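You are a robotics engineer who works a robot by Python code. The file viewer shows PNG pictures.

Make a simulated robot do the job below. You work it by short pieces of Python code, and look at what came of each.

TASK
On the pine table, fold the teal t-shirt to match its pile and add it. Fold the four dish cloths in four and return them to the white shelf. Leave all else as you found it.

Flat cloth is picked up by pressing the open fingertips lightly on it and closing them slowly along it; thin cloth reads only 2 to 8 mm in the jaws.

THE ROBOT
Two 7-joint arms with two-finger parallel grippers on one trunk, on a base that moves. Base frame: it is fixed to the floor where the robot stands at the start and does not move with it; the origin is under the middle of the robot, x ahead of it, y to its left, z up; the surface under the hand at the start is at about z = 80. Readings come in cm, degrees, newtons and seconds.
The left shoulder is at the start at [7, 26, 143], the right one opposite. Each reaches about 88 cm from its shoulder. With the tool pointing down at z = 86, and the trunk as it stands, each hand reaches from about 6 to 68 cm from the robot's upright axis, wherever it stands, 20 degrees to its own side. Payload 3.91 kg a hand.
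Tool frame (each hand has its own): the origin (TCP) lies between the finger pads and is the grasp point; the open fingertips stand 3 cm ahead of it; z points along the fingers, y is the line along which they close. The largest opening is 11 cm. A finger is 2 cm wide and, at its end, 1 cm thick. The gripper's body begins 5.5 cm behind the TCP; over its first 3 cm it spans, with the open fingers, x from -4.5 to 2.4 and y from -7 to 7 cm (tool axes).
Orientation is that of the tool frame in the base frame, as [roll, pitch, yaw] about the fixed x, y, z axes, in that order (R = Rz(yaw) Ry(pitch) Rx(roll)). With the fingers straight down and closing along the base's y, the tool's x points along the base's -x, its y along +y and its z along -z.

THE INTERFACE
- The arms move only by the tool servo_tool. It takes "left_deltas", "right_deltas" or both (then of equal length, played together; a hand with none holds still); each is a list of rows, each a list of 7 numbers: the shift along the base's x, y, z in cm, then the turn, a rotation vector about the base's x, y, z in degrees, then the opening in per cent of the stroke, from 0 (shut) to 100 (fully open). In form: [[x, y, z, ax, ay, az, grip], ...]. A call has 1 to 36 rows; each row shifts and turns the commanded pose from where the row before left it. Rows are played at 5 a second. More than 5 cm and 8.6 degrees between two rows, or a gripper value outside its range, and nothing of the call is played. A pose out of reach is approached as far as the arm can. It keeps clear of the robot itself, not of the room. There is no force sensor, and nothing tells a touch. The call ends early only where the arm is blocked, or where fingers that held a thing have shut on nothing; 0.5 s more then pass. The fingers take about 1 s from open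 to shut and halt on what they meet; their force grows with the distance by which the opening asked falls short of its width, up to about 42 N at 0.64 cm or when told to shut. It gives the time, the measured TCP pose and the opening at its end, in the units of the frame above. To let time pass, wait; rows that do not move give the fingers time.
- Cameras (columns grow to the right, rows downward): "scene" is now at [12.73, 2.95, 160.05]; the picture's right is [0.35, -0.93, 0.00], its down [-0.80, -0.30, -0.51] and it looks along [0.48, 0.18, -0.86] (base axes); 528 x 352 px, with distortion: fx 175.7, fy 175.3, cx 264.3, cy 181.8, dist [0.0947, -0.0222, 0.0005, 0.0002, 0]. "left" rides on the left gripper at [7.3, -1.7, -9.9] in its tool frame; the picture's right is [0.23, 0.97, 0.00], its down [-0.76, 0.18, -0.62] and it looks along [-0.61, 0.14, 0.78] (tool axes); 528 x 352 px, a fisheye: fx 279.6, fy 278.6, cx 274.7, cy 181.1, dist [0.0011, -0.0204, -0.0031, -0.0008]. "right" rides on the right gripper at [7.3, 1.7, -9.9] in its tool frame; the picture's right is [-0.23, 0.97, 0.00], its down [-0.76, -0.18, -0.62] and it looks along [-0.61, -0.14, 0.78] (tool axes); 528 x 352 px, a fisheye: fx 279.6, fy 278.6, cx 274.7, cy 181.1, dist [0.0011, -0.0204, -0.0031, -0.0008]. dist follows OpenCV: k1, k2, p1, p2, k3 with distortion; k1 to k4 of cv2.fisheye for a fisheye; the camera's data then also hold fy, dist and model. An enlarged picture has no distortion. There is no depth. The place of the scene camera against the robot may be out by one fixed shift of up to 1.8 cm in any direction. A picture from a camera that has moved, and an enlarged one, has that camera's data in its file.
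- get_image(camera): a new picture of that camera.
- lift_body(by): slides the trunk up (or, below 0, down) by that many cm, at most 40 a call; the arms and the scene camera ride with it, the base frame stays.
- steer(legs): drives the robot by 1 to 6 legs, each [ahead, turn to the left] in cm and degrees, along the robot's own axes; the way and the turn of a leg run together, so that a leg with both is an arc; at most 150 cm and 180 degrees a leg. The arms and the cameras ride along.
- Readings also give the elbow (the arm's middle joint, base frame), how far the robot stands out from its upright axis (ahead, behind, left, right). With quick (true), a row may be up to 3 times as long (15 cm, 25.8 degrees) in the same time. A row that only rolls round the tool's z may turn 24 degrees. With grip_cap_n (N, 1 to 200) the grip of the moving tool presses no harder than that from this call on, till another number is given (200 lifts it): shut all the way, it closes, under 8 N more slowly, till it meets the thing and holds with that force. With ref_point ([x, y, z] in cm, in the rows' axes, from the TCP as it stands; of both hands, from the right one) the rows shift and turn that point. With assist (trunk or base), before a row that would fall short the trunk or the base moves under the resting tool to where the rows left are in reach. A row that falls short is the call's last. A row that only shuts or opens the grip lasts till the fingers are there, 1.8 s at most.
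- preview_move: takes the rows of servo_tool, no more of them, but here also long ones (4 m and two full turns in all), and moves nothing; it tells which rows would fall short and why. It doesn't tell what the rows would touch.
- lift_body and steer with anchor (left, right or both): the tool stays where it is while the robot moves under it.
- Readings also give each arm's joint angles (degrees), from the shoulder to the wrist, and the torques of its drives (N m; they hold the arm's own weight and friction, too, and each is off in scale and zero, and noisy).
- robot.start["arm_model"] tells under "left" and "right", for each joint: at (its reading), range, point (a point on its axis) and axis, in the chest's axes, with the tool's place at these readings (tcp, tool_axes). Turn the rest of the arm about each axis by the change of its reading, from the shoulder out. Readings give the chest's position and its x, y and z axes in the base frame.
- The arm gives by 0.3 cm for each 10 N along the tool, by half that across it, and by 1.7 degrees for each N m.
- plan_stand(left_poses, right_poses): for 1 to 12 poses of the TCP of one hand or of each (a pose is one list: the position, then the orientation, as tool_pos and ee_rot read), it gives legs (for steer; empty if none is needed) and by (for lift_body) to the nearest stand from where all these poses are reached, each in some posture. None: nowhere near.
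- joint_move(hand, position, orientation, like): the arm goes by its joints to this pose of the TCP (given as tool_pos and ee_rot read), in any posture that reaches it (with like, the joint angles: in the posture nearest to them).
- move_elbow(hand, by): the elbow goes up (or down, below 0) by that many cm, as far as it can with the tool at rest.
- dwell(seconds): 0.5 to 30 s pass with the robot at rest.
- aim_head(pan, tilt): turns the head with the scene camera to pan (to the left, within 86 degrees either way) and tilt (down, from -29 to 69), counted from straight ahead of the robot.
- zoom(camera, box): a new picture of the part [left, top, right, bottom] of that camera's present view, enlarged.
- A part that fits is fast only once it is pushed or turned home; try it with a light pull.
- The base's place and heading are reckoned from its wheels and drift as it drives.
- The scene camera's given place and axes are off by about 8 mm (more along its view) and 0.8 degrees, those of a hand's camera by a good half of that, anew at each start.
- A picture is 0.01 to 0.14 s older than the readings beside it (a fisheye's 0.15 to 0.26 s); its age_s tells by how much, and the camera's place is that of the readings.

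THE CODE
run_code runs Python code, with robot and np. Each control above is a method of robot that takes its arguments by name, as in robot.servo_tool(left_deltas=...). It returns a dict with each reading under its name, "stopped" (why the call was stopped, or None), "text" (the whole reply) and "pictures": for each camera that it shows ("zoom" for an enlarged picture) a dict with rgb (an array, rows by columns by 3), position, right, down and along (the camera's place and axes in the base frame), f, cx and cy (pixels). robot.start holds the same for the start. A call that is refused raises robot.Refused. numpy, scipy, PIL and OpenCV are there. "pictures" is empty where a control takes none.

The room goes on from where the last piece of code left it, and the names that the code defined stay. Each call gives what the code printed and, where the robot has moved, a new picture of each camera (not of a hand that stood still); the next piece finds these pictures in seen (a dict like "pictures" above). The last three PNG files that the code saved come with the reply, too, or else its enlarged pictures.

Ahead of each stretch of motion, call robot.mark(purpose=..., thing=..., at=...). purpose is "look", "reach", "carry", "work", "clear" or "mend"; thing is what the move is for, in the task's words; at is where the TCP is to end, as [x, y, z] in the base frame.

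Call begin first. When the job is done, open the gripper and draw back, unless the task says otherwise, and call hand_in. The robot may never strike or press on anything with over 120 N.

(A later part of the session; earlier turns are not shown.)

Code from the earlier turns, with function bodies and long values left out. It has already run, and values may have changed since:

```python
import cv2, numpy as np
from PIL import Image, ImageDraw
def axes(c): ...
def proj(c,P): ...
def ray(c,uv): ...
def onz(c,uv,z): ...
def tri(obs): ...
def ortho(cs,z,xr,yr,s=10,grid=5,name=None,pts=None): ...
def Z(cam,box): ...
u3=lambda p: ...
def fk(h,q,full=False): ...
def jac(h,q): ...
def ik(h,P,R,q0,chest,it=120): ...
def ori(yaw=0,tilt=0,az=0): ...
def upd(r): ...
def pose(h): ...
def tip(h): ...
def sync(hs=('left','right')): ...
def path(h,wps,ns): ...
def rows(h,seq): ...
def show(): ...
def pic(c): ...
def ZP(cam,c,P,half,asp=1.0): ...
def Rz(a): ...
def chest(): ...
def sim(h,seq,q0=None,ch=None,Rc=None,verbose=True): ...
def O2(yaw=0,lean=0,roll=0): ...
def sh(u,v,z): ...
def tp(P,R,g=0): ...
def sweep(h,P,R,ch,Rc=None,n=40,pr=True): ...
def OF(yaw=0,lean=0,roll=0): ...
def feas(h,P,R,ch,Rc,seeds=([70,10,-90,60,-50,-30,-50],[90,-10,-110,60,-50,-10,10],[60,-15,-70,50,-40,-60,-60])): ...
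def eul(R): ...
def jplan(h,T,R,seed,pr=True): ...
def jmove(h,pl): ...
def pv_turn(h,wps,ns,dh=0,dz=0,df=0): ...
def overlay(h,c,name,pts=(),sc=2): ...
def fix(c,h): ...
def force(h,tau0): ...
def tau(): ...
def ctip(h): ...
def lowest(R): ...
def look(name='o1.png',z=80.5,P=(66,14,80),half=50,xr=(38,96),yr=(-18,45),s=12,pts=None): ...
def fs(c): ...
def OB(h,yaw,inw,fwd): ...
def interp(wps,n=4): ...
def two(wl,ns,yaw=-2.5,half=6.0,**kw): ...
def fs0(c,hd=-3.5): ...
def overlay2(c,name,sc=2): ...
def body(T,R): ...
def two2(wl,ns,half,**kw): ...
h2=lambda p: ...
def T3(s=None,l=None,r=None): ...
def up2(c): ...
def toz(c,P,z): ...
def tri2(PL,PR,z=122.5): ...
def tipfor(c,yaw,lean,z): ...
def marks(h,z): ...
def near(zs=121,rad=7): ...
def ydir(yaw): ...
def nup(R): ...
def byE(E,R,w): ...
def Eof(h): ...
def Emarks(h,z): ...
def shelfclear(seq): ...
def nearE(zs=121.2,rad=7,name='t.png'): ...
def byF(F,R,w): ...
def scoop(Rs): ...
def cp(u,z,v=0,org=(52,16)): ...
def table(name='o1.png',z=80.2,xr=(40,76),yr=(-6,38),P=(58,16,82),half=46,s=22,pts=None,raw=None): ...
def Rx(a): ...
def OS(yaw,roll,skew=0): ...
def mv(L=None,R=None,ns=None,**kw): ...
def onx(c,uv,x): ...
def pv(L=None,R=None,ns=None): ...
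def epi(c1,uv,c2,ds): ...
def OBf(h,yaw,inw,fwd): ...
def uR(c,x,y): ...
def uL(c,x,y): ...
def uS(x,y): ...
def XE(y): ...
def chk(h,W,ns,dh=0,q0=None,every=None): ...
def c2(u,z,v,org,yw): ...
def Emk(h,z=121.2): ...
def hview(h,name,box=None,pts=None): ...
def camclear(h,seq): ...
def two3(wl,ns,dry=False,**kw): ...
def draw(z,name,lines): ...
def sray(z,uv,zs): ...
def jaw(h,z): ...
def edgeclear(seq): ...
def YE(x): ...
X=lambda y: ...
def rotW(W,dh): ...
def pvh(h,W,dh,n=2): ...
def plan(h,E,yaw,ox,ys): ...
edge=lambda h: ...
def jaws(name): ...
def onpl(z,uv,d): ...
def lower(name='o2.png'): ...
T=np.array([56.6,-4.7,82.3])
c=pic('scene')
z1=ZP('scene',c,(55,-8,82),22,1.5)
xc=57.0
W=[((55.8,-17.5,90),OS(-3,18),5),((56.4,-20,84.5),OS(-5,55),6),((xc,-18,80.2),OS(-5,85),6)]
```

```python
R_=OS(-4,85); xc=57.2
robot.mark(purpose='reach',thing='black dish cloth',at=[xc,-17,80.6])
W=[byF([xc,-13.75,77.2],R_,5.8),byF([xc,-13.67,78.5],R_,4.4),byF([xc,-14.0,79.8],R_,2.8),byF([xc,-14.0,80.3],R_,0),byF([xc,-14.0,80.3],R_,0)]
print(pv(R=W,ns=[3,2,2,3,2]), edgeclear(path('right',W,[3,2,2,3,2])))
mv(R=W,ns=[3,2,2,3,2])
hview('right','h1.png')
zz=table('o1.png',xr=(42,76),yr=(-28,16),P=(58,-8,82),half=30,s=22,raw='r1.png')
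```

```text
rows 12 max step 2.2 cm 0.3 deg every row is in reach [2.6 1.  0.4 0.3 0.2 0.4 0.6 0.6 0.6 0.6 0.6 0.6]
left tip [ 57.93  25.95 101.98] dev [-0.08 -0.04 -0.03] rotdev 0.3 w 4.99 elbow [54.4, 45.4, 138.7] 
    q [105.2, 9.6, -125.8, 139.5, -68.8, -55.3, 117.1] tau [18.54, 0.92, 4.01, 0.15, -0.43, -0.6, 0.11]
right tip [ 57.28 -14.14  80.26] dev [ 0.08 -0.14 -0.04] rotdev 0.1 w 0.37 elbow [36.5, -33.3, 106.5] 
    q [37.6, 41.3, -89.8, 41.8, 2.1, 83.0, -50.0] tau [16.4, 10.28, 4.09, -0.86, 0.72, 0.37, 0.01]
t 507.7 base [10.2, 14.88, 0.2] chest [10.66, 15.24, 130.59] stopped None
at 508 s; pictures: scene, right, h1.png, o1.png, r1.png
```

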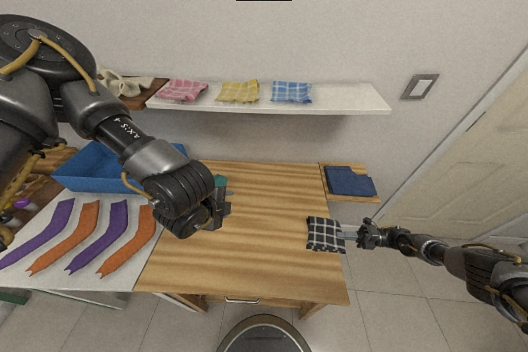

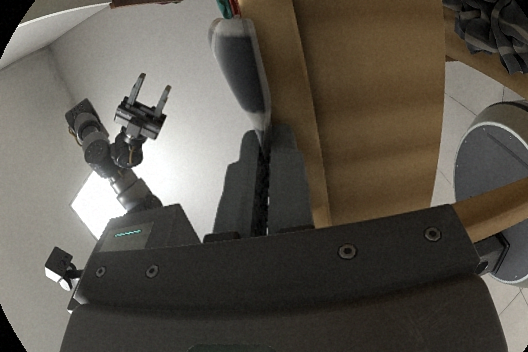

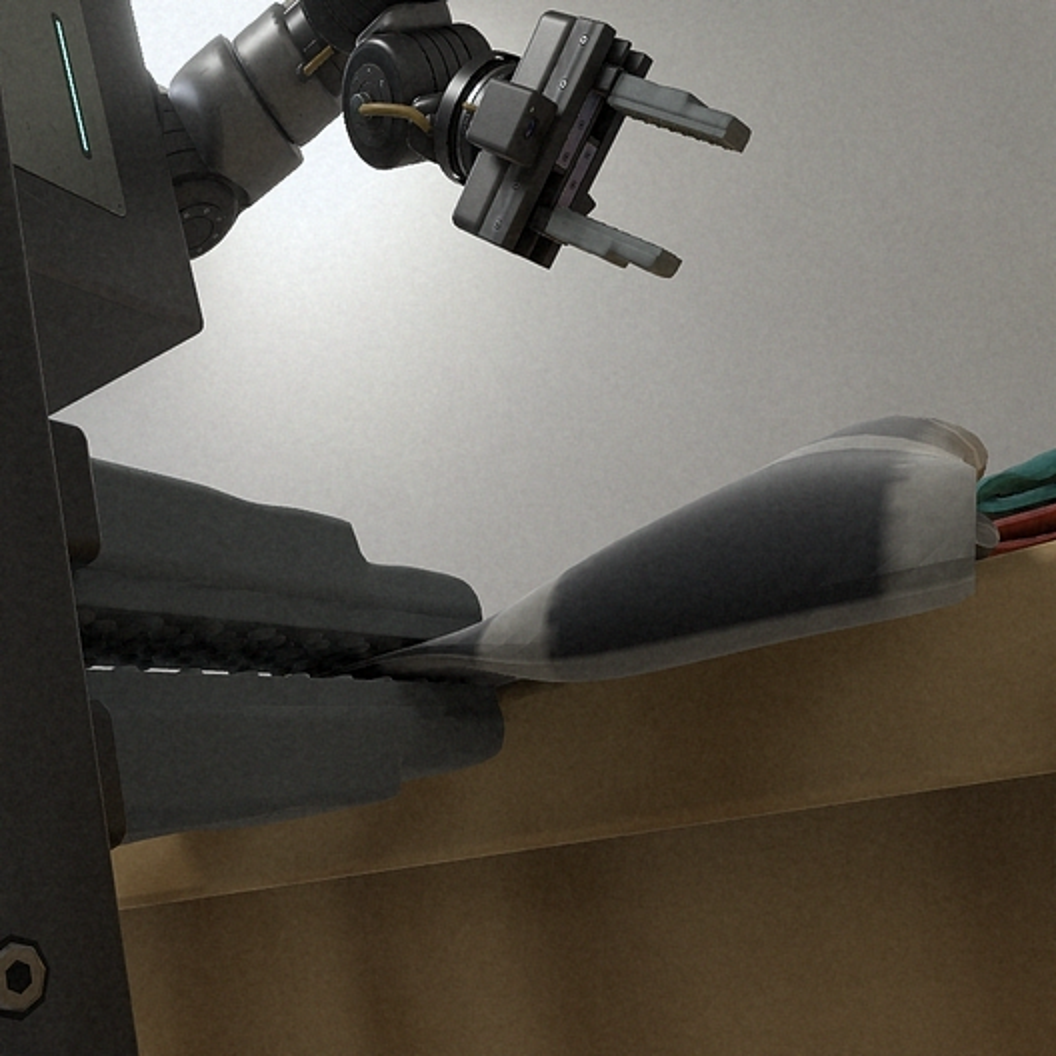

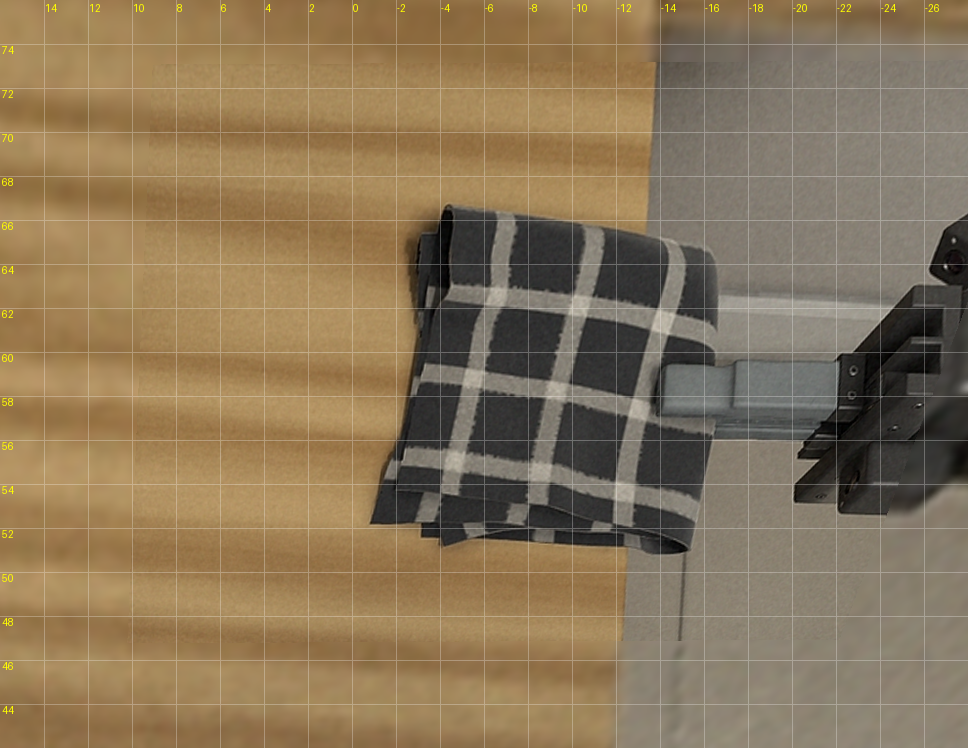

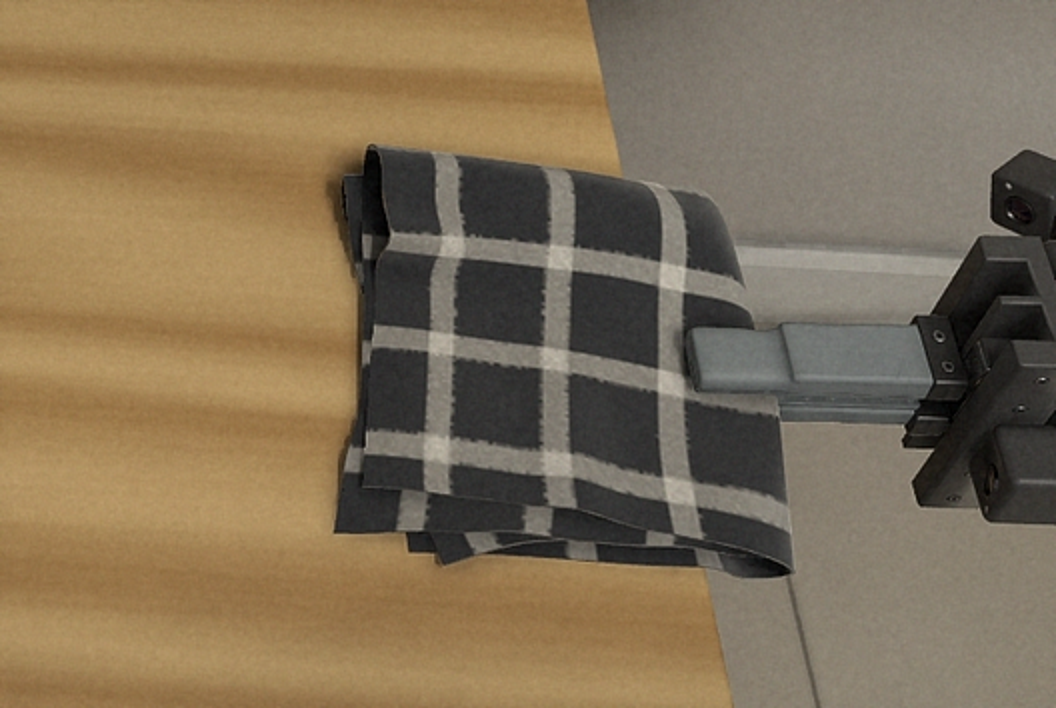

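```python
c=pic('scene'); za=fs(ZP('scene',c,(92,-6,121),44,1.5)); zb=fs(ZP('scene',c,(93,32,121),50,1.5))
ortho([fs(c),zb,za],121.2,(76,108),(-30,60),s=13,grid=4,name='o1.png')
ys=-13.2
W1=[((57.0,-15.3,85),OS(-5,70),0),((57.0,-14.5,93),OS(-12,50),0),((61,-13.5,107),OS(-40,40),0),((67.5,ys,121),OS(-70,38),0),((72.5,ys,129.5),OS(-93,38),0)]
n1=[4,5,7,7,5]
sq=path('right',W1,n1)
print(pv(R=W1,ns=n1)); print(shelfclear(sq)); print(camclear('right',sq))
W2=[((74.5,ys,127),OS(-93,38),0),((80,ys,125),OS(-93,38),0),((85.5,ys,124.5),OS(-93,40),0),((91.2,ys,124.4),OS(-93,43),0)]
sq2=path('right',W1+W2,n1+[2,4,4,4])[28:]
print(shelfclear(sq2)); print(camclear('right',sq2))
```

```text
rows 28 max step 2.2 cm 4.6 deg every row is in reach
[35.7 34.4 33.  31.7 30.4 29.1 27.9 26.8 25.7 24.9 23.9 22.9 21.6 20.3 19.2 18.4 17.7 16.9 16.4 15.5 14.3 13.4 12.4 11.8 11.4 11.4 11.6 12.1]
[36.8 34.8 32.8 30.8 28.9 26.9 25.  23.2 21.5 20.6 19.8 19.  18.3 17.4 16.6 16.1 16.1 16.1 16.1 16.3 16.7 17.4 18.2 19.2 20.2 21.2 22.3 23.4]
[10.7  8.9  7.6  6.3  5.   3.9  3.1  2.9  2.7  2.7  2.6  2.6  2.5  2.5]
[22.  20.2 18.9 17.5 16.3 15.4 14.3 13.2 12.2 11.4 10.6  9.9  9.4  9.1]
at 508 s; pictures: scene, o1.png
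```

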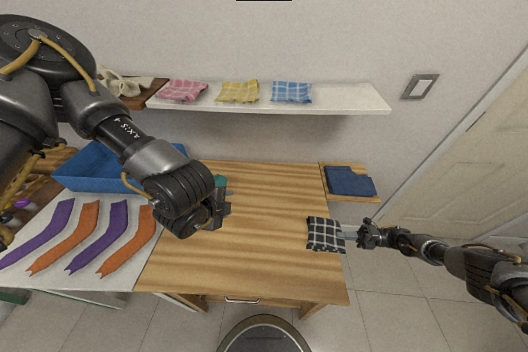

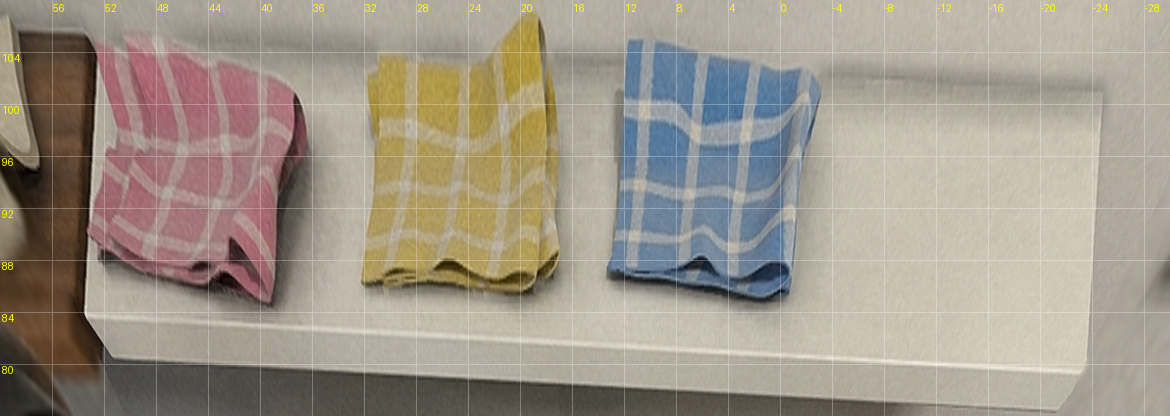

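```python
robot.mark(purpose='carry',thing='black dish cloth',at=[89,ys,126.5])
mv(R=W1,ns=n1)
c=pic('scene'); z1=ZP('scene',c,(74,ys,123),34,1.5); Image.fromarray(up2(z1)).save('r1.png')
hview('right','h1.png')
print(pv(R=W2,ns=[2,4,4,4]))
```

```text
left tip [ 57.94  25.92 101.97] dev [-0.07 -0.07 -0.04] rotdev 0.3 w 4.99 elbow [54.3, 45.4, 138.7] 
    q [105.4, 9.6, -125.7, 139.6, -68.8, -55.1, 117.2] tau [19.07, 1.46, 3.52, -0.27, -0.38, -0.49, 0.08]
right tip [ 72.55 -13.33 129.43] dev [ 0.04 -0.13 -0.07] rotdev 0.2 w 0.35 elbow [40.7, -31.5, 152.5] 
    q [136.3, 37.7, -114.5, 107.5, -71.5, -0.3, 71.2] tau [20.1, -4.56, 8.18, -3.24, 0.4, -0.51, 0.07]
t 513.9 base [10.2, 14.88, 0.2] chest [10.68, 15.2, 130.45] stopped None
rows 14 max step 1.7 cm 0.8 deg every row is in reach
at 515 s; pictures: scene, right, r1.png, h1.png
```

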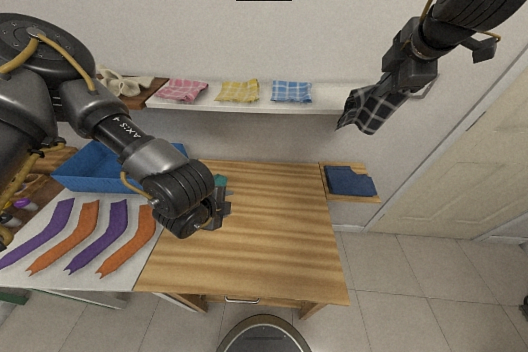

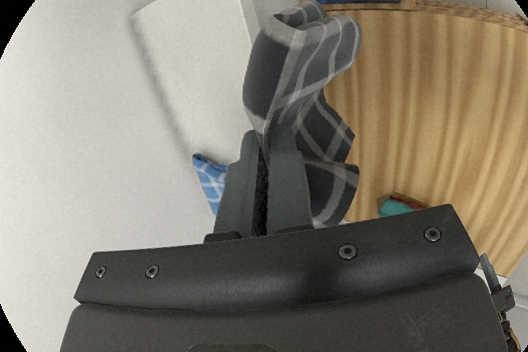

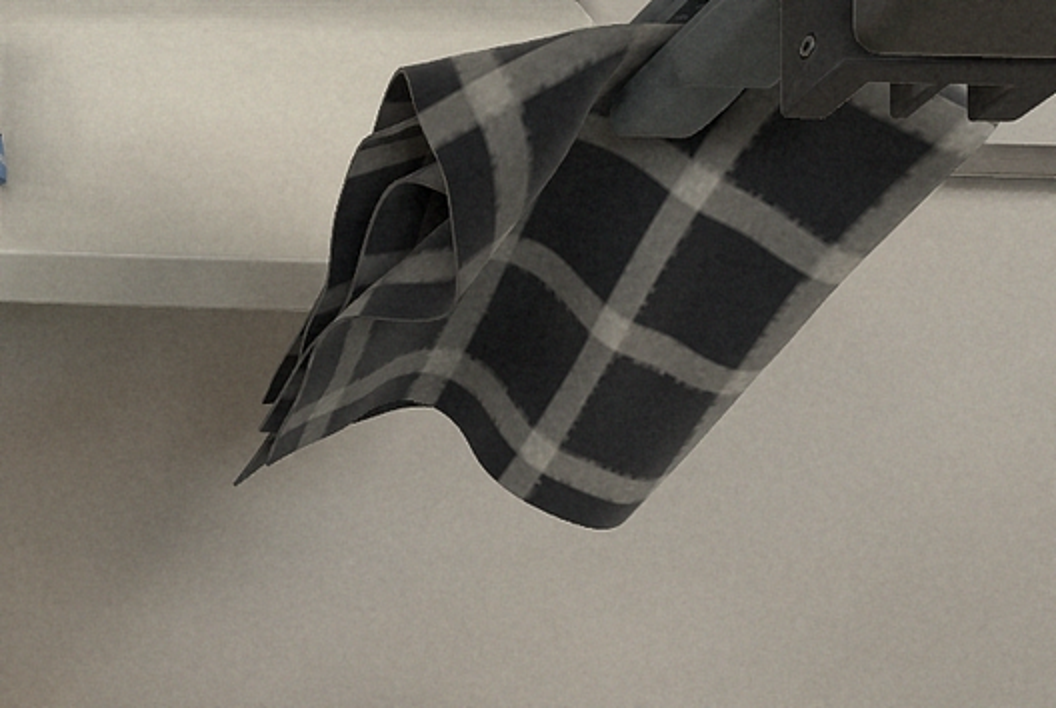

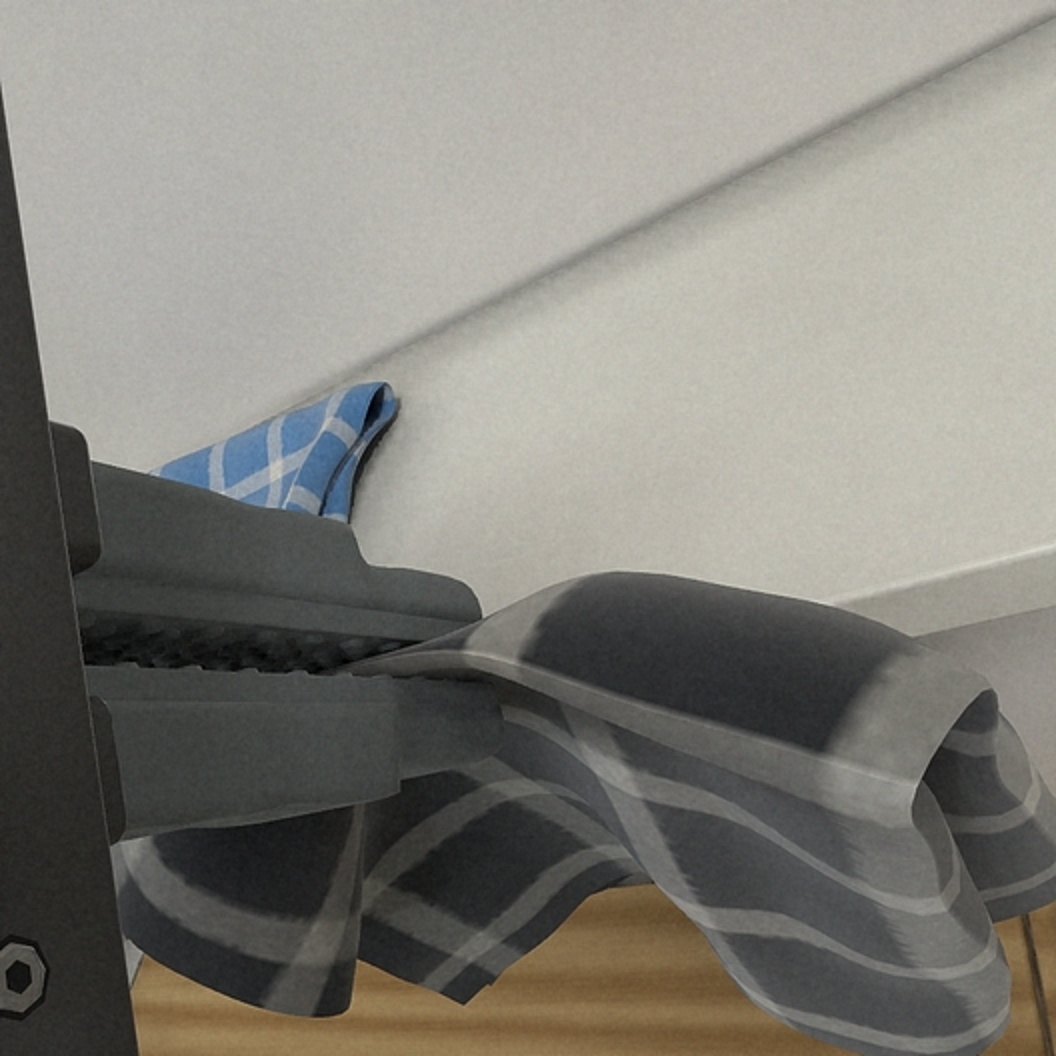

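```python
mv(R=W2[:3],ns=[2,4,4])
c=pic('scene'); z1=ZP('scene',c,(83,ys,122),30,1.5); Image.fromarray(up2(z1)).save('r1.png')
hview('right','h1.png')
```

```text
left tip [ 57.92  25.94 101.98] dev [-0.09 -0.05 -0.03] rotdev 0.3 w 4.99 elbow [54.4, 45.4, 138.7] 
    q [105.3, 9.6, -125.8, 139.5, -68.8, -55.3, 117.1] tau [18.76, 1.5, 3.84, 0.2, -0.45, -0.56, 0.07]
right tip [ 85.56 -13.34 124.39] dev [ 0.06 -0.14 -0.12] rotdev 0.1 w 0.35 elbow [47.8, -26.4, 147.8] 
    q [122.4, 28.8, -118.2, 79.8, -59.2, -2.5, 54.8] tau [26.98, -2.22, 7.81, -3.34, 0.87, -0.52, 0.05]
t 517.3 base [10.2, 14.88, 0.2] chest [10.65, 15.24, 130.55] stopped None
at 517 s; pictures: scene, right, r1.png, h1.png
```

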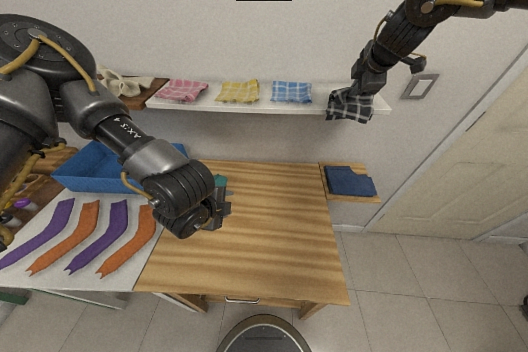

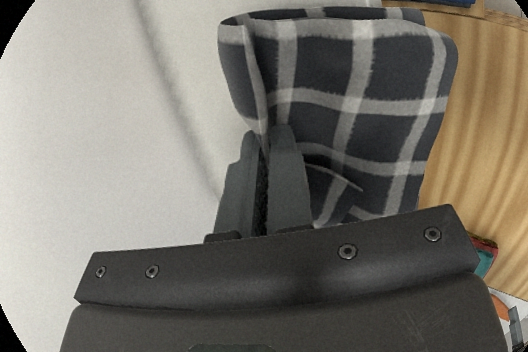

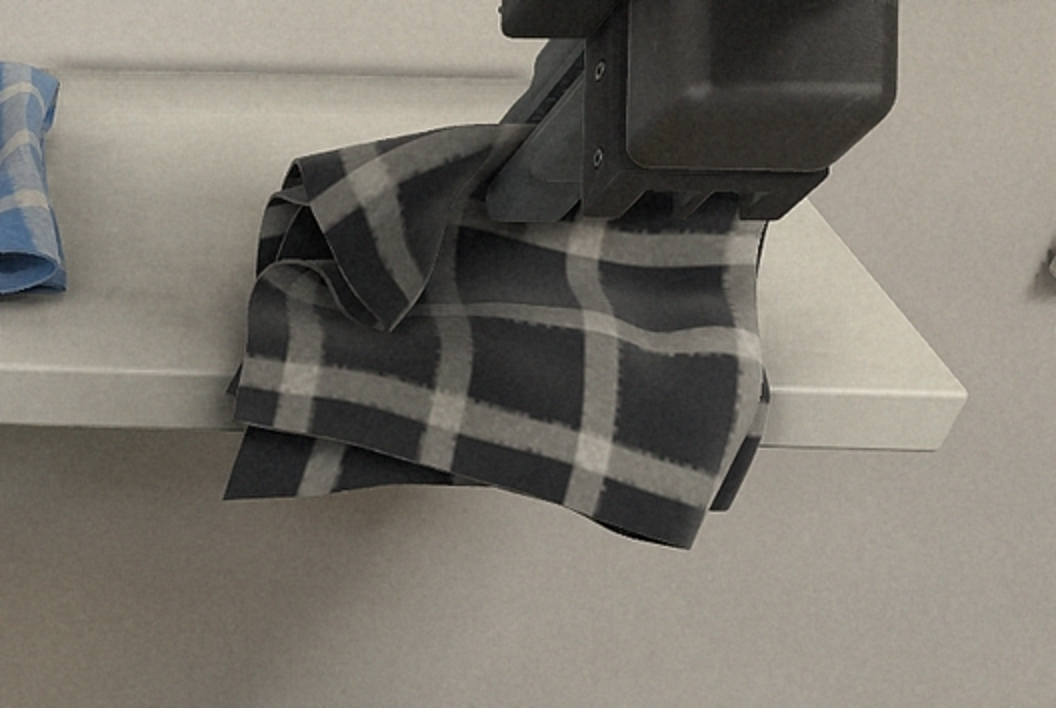

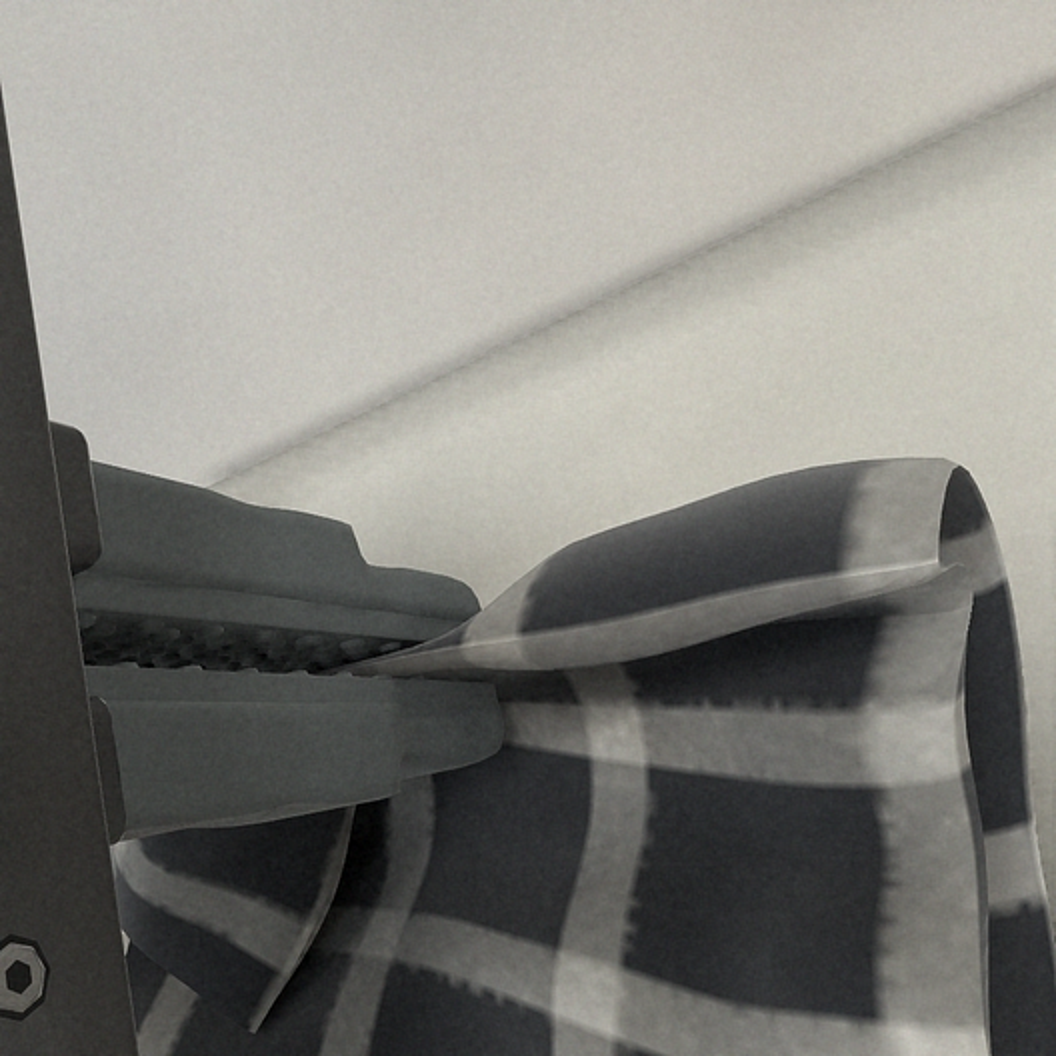

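```python
W=[((88.6,ys,124.7),OS(-97,34),0),((91.6,ys+0.2,125.2),OS(-102,28),0)]
sq=path('right',W,[3,3]); print(pv(R=W,ns=[3,3]),shelfclear(sq),camclear('right',sq))
p_,R_e,g_=sq[-1]
B=np.array([[x,y,z] for x in(-4.5,2.4) for y in(-7,7) for z in(-5.5,-8.5)]+[[7.3+a,1.7+b,-9.9+c_] for a in(-2,3) for b in(-2.2,2.2) for c_ in(-3,1.5)])@R_e.T+p_
print('max x of hand',B[:,0].max(),'min y',B[:,1].min())
mv(R=W,ns=[3,3])
c=pic('scene'); z1=ZP('scene',c,(89,ys,122),28,1.5); Image.fromarray(up2(z1)).save('r1.png')
hview('right','h1.png')
```

```text
rows 6 max step 1.1 cm 2.6 deg every row is in reach [2.7 2.8 3.  3.1 3.3 3.6] [11.2 11.1 11.2 11.5 11.9 12.4]
max x of hand 94.67786799199042 min y -22.053969509955344
left tip [ 57.9  25.9 102. ] dev [-0.11 -0.09 -0.01] rotdev 0.3 w 4.99 elbow [54.3, 45.4, 138.7] 
    q [105.4, 9.6, -125.7, 139.6, -68.8, -55.2, 117.2] tau [18.74, 1.05, 3.96, 0.43, -0.42, -0.57, 0.15]
right tip [ 91.59 -13.17 125.11] dev [-0.03 -0.17 -0.1 ] rotdev 0.5 w 0.35 elbow [53.4, -9.7, 143.5] 
    q [113.9, 1.5, -143.9, 23.6, -61.2, 40.8, 46.1] tau [30.75, 0.65, 0.89, -4.89, 0.58, -0.36, 0.01]
t 519.3 base [10.2, 14.87, 0.2] chest [10.62, 15.19, 130.47] stopped None
at 519 s; pictures: scene, right, r1.png, h1.png
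```

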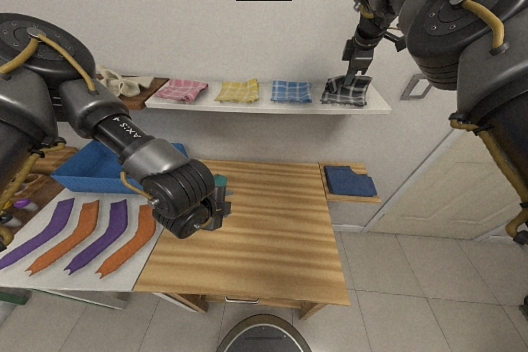

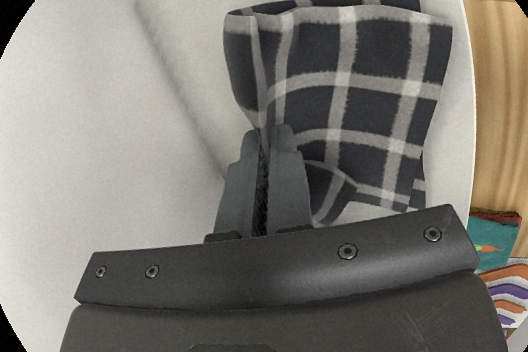

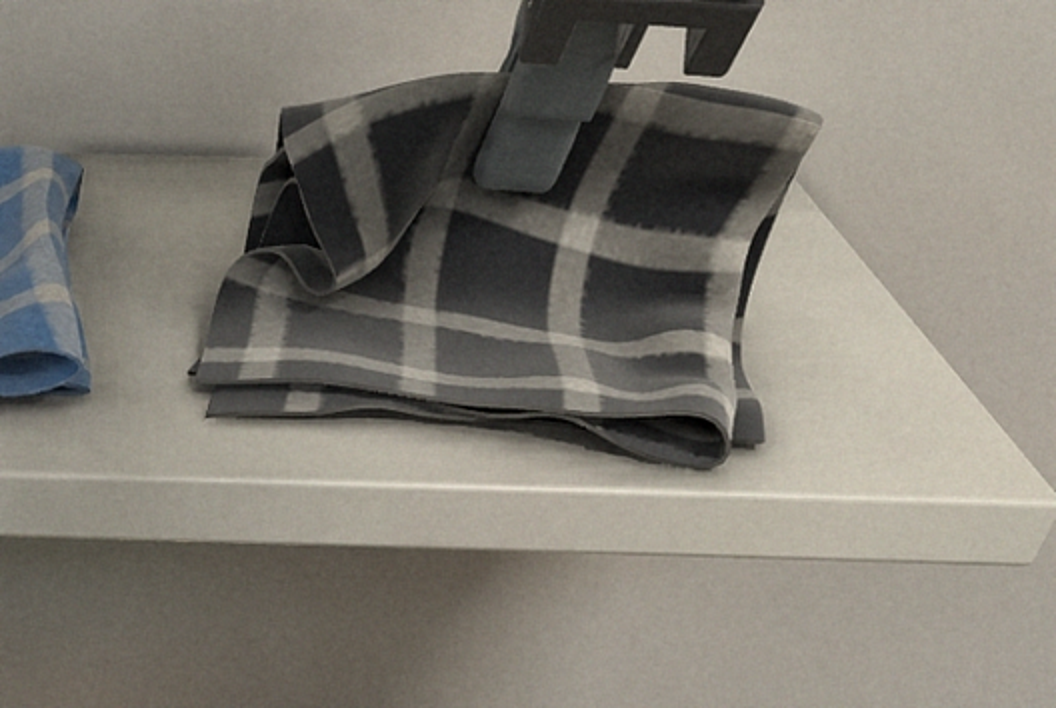

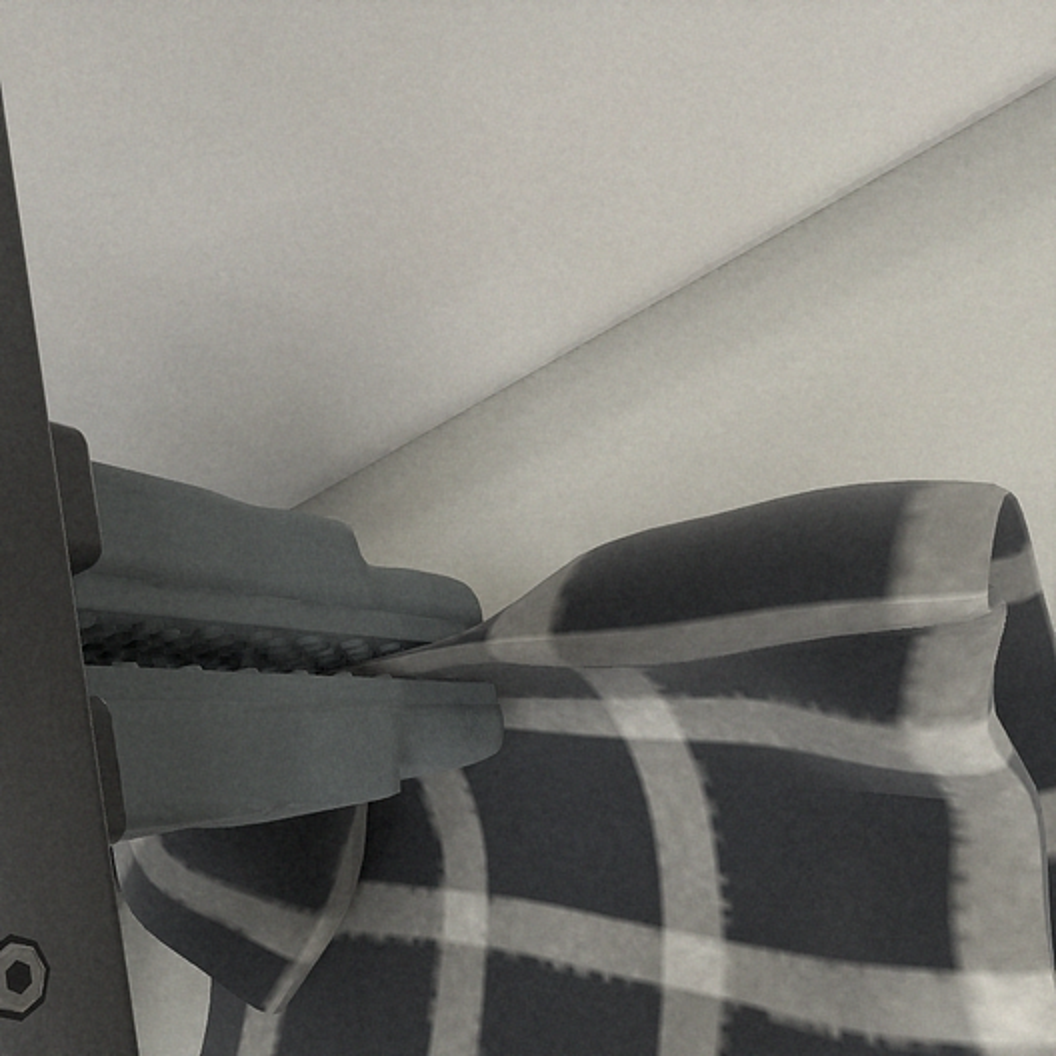

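```python
robot.mark(purpose='clear',thing='black dish cloth',at=[89,-13,133])
X0=91.6; y0=ys+0.2
W=[byF([X0+0.4,y0,125.7],OS(-100,38),0),byF([X0+0.8,y0+0.1,126.1],OS(-98,46),2.2),byF([X0+1.5,y0+0.3,127.3],OS(-97,53),4),byF([X0+2.0,y0+0.4,129.5],OS(-96,60),5)]
nn=[2,3,3,3]
sq=path('right',W,nn); print(pv(R=W,ns=nn),shelfclear(sq),camclear('right',sq))
mv(R=W,ns=nn)
c=pic('scene'); z1=ZP('scene',c,(91,ys,122),28,1.5); Image.fromarray(up2(z1)).save('r1.png')
hview('right','h1.png')
```

```text
rows 11 max step 0.9 cm 5.1 deg every row is in reach [3.7 3.9 3.9 4.  4.2 4.4 4.8 5.3 5.9 6.6 7.4] [11.9 11.3 11.1 11.  11.  11.1 11.4 11.6 12.  12.5 13. ]
left tip [ 57.95  25.96 101.97] dev [-0.06 -0.03 -0.04] rotdev 0.3 w 4.99 elbow [54.3, 45.4, 138.7] 
    q [105.4, 9.6, -125.7, 139.6, -68.8, -55.2, 117.2] tau [18.67, 0.92, 4.0, -0.04, -0.39, -0.55, 0.13]
right tip [ 94.84 -12.87 131.58] dev [ 0.   -0.14 -0.08] rotdev 0.2 w 5.06 elbow [49.5, -22.8, 147.5] 
    q [120.8, 22.9, -120.9, 66.9, -45.7, -13.4, 51.5] tau [29.19, -1.51, 7.0, -3.92, 1.01, -0.6, 0.04]
t 522.8 base [10.2, 14.87, 0.2] chest [10.68, 15.26, 130.47] stopped None
at 523 s; pictures: scene, right, r1.png, h1.png
```

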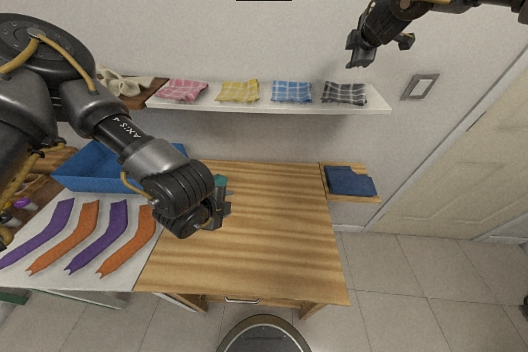

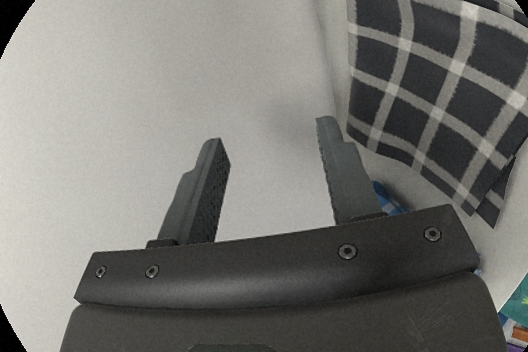

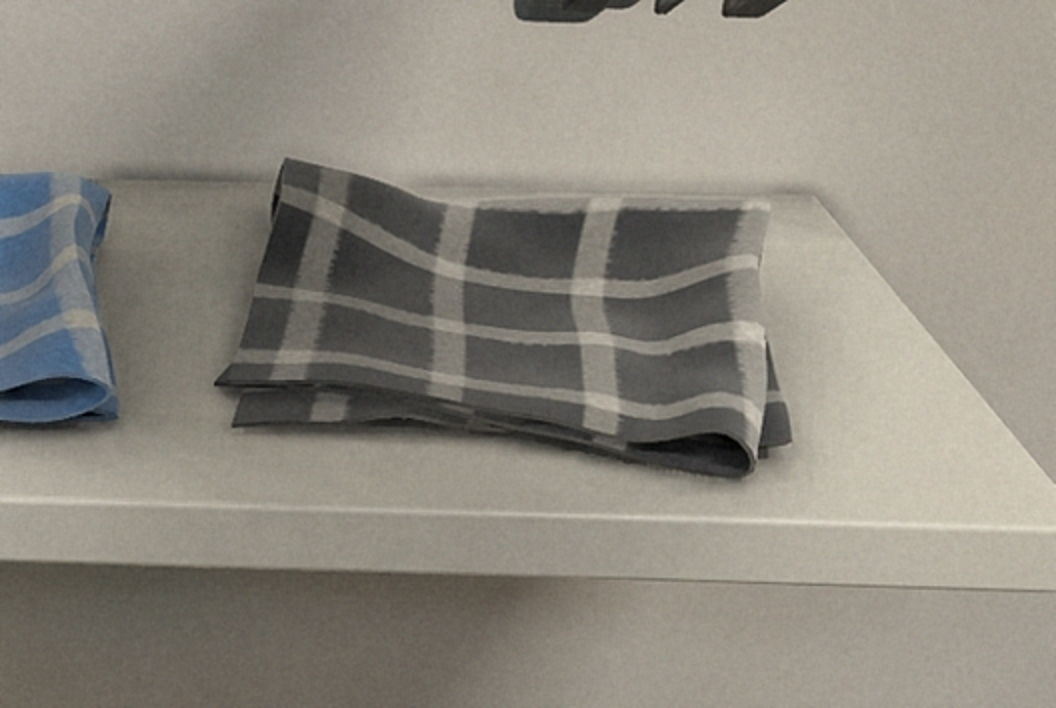

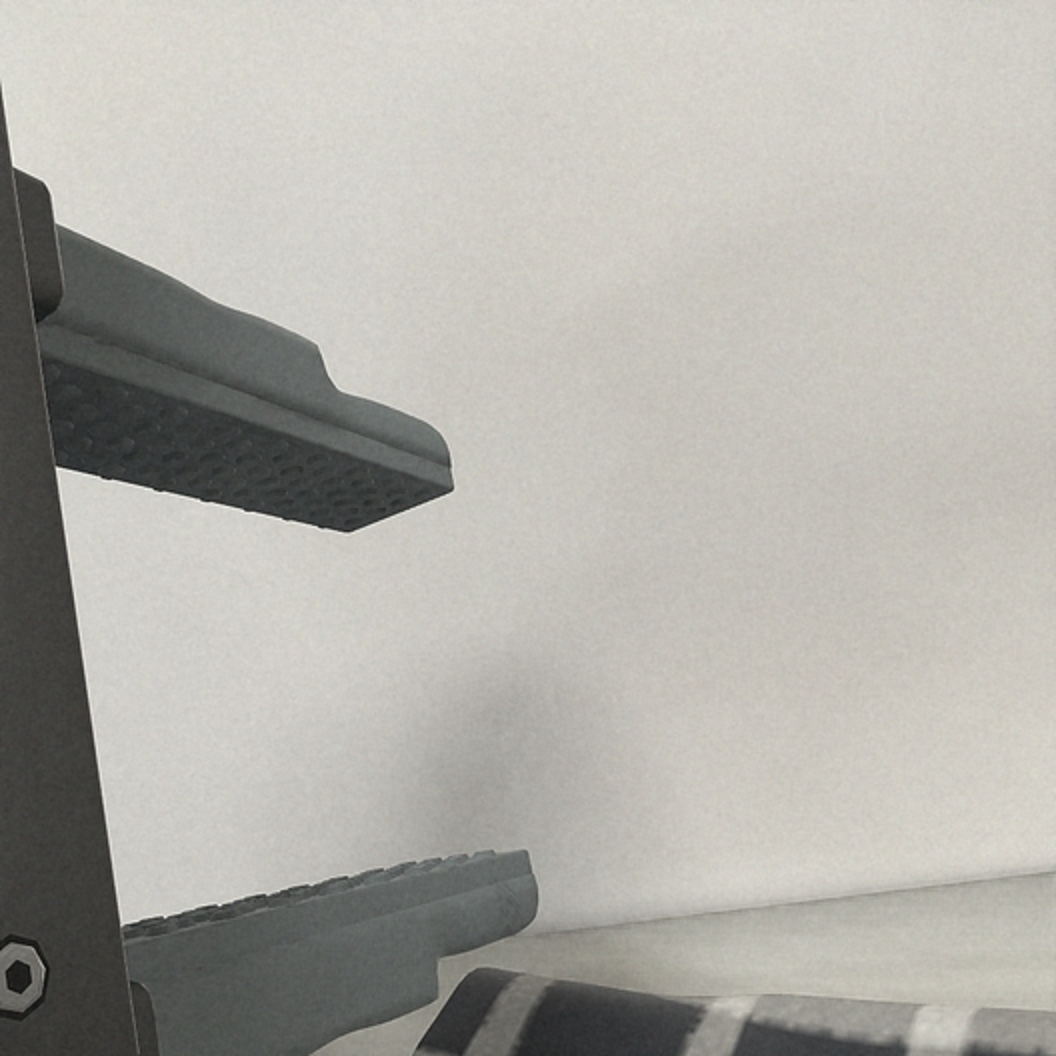

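```python
Rw=[((88,-13,134),OS(-95,55),7),((74,-16,133),OS(-90,42),10),((60,-22,122),OS(-80,30),11)]
Lw=[((56,27,104),OBf('left',-8,8,42),7),((52,28,107),OBf('left',-6,6,40),10),((47,29,110),OBf('left',-4,4,38),11)]
nn=[3,5,6]
sq=path('right',Rw,nn); print(pv(L=Lw,R=Rw,ns=nn),shelfclear(sq),camclear('right',sq))
c=pic('scene')
za=ZP('scene',c,(92,45,122),26,1.5); zb=ZP('scene',c,(92,14,122),42,1.5)
Image.fromarray(up2(za)).save('r1.png'); Image.fromarray(up2(zb)).save('r2.png')
Image.fromarray(up2(pic('left'))).save('r3.png')
```

```text
rows 14 max step 3.5 cm 2.8 deg left hand would fall short: row 3, 4, 5, 6, 7, 8, 9, 10, 11, 12, 13, 14 (row 3: joint 4 at its end (1 is at the shoulder); short by 0.6 cm and 0.0 degrees; the last pose is in reach with the trunk moved by -25.0 cm; with assist the robot looks for a place from which the rows are in reach) [ 8.3  8.9  9.1  8.9  9.  10.  11.9 13.8 15.6 15.4 15.  14.7 14.8 15.4] [14.5 15.9 17.1 18.3 19.8 21.4 23.  24.6 25.6 25.9 26.  25.9 25.8 25.9]
at 523 s; pictures: scene, r1.png, r2.png, r3.png
```

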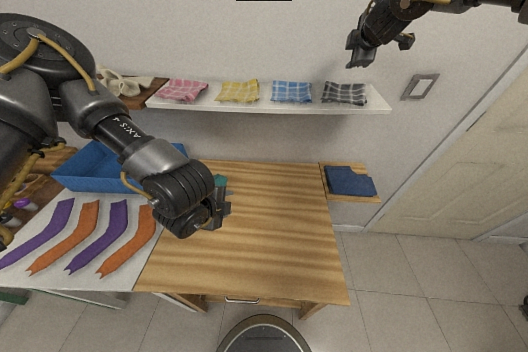

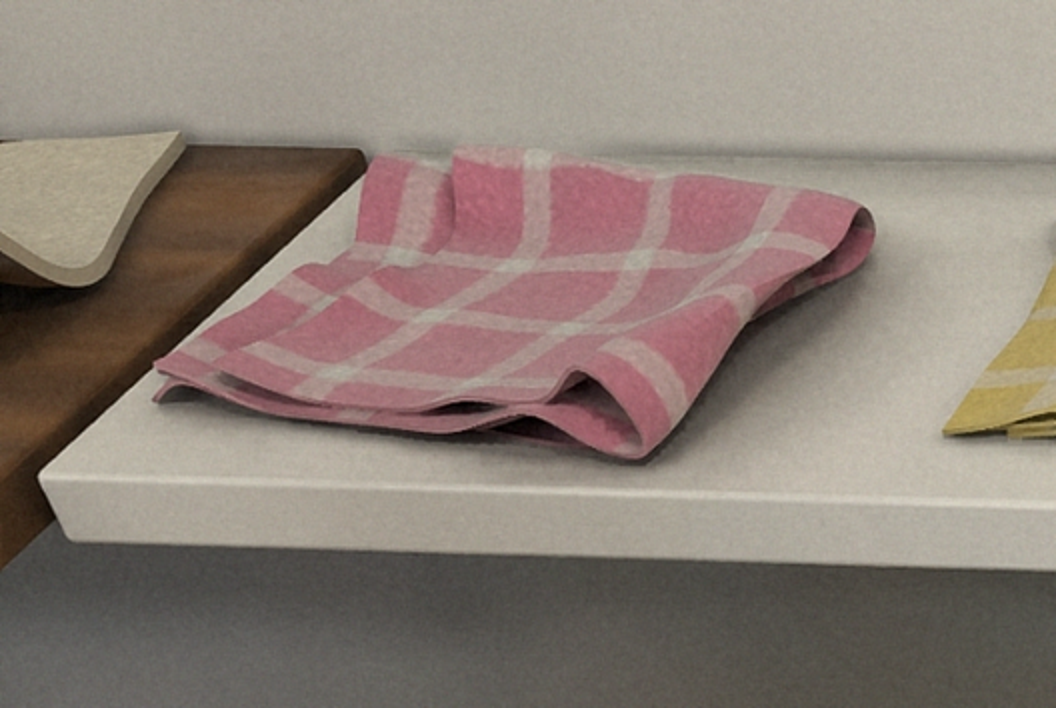

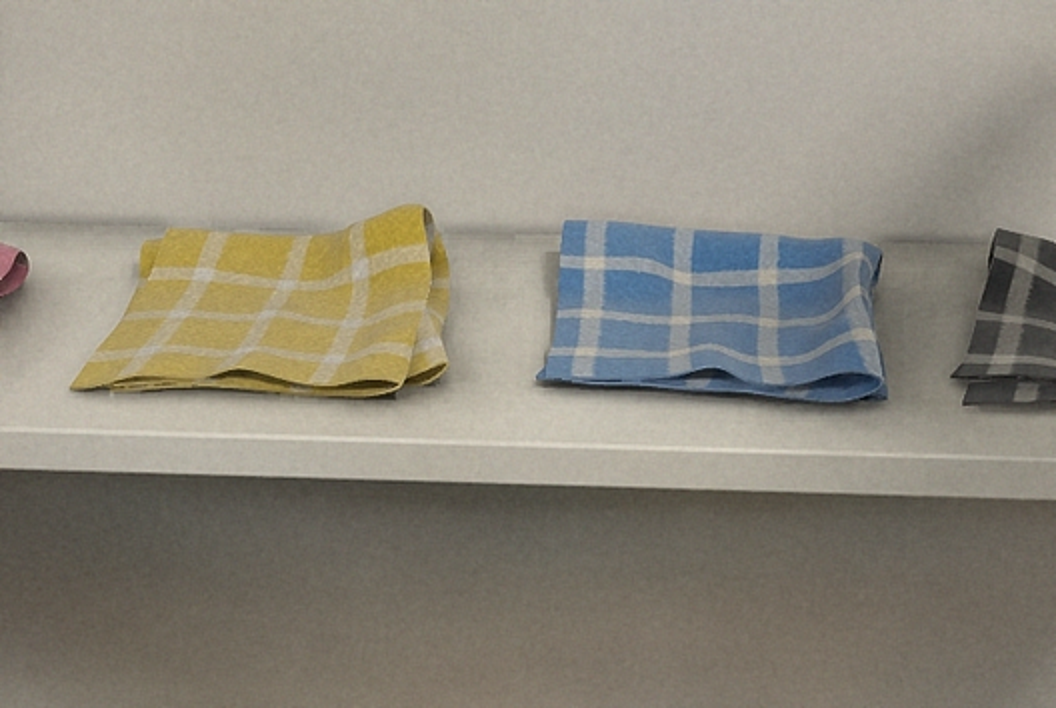

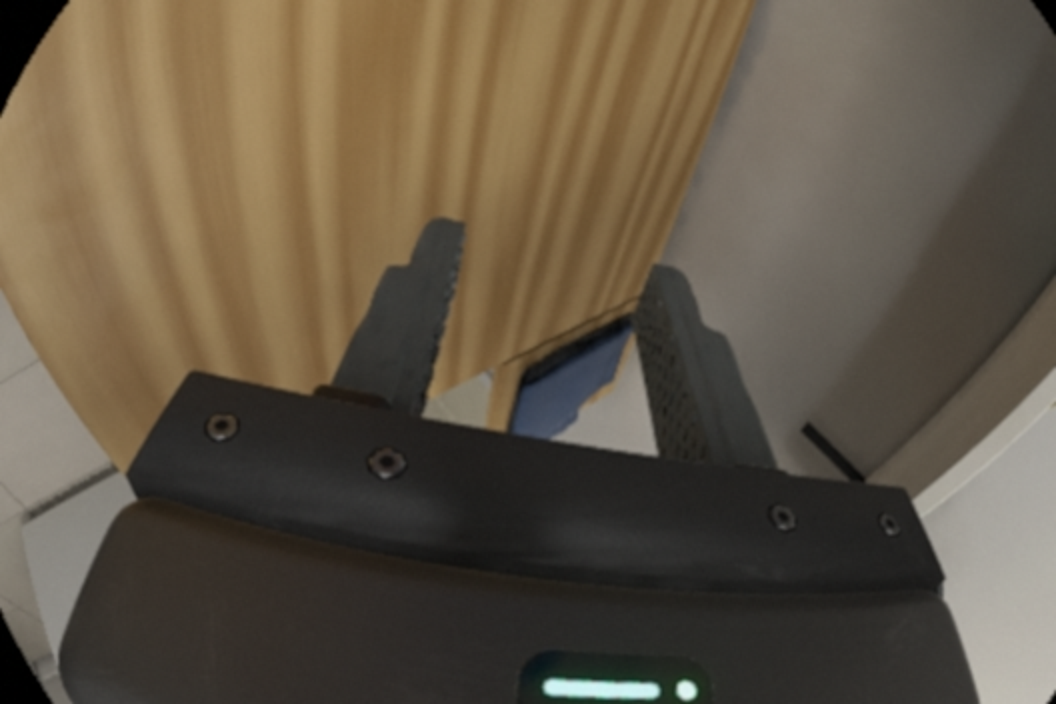

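```python
for end,ori in [((48,46,98),(-4,4,30)),((44,44,96),(0,4,20)),((50,52,102),(0,4,30)),((40,42,95),(0,4,10))]:
    e=np.array(end,float); s=np.array([58,26,102.])
    o0=np.array([-8,8,42.]); o1=np.array(ori,float)
    Lw=[(s+(e-s)*f,OBf('left',*(o0+(o1-o0)*f)),g) for f,g in((0.15,7),(0.55,10),(1,11))]
    print(end,pv(L=Lw,R=Rw,ns=nn))
```

```text
(48, 46, 98) rows 14 max step 3.5 cm 2.8 deg left hand would fall short: row 5, 6, 7, 8, 9, 10, 11, 12, 13, 14 (row 5: joint 3, 4 at its end (1 is at the shoulder); short by 1.0 cm and 0.0 degrees; the last pose is in reach with the trunk moved by 10.0 cm; with assist the robot looks for a place from which the rows are in reach)
(44, 44, 96) rows 14 max step 3.5 cm 2.8 deg left hand would fall short: row 5, 6, 7, 8, 9, 10, 11, 12, 13, 14 (row 5: joint 3, 4 at its end (1 is at the shoulder); short by 1.4 cm and 1.0 degrees; the last pose is in reach with the trunk moved by 10.0 cm; with assist the robot looks for a place from which the rows are in reach)
(50, 52, 102) rows 14 max step 3.5 cm 2.8 deg left hand would fall short: row 5, 6, 7, 8, 9, 10, 11, 12, 13, 14 (row 5: joint 3, 4 at its end (1 is at the shoulder); short by 2.0 cm and 1.0 degrees; the last pose is in reach with the trunk moved by 5.0 cm; with assist the robot looks for a place from which the rows are in reach)
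(40, 42, 95) rows 14 max step 3.5 cm 2.8 deg left hand would fall short: row 5, 6, 7, 8, 9, 10, 11, 12, 13, 14 (row 5: joint 3, 4 at its end (1 is at the shoulder); short by 1.7 cm and 2.0 degrees; the last pose is in reach with the trunk moved by 10.0 cm; with assist the robot looks for a place from which the rows are in reach)
at 523 s; pictures: scene
```

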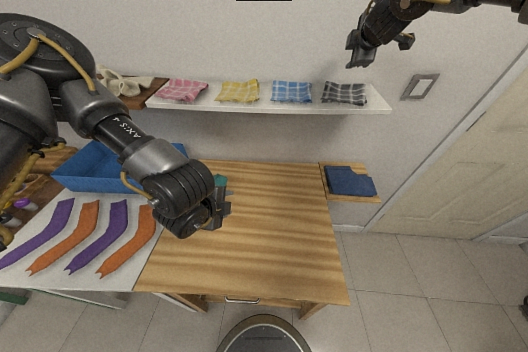

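```python
robot.mark(purpose='clear',thing='dish cloths',at=[58,-22,124])
RL=OBf('left',-8,8,42)
Lw=[((58,26,102),RL,7),((58,26,102),RL,10),((58,26,102),RL,11)]
print(pv(L=Lw,R=Rw,ns=nn))
mv(L=Lw,R=Rw,ns=nn)
cr=pic('right'); u=proj(cr,np.array([[80,36,85.]]))[0]; print(u)
Image.fromarray(up2(cr)).save('r1.png')
Image.fromarray(up2(pic('scene'))).save('r2.png')
```

```text
rows 14 max step 3.5 cm 2.8 deg every row is in reach
left tip [ 57.91  25.98 101.94] dev [-0.09 -0.   -0.06] rotdev 0.3 w 11.01 elbow [54.3, 45.6, 138.7] 
    q [105.2, 10.0, -125.5, 139.6, -68.6, -55.0, 116.5] tau [19.36, 1.12, 3.78, -0.1, -0.39, -0.59, 0.1]
right tip [ 60.04 -22.1  121.92] dev [ 0.03 -0.09 -0.09] rotdev 0.4 w 11.01 elbow [30.9, -43.2, 145.2] 
    q [143.2, 63.1, -119.6, 128.8, -72.7, 4.8, 55.0] tau [14.11, -11.01, 7.38, -3.29, 0.59, -0.31, -0.02]
t 526.3 base [10.2, 14.87, 0.2] chest [10.69, 15.31, 130.5] stopped None
[290.8 217.2]
at 526 s; pictures: scene, right, left, r1.png, r2.png
```

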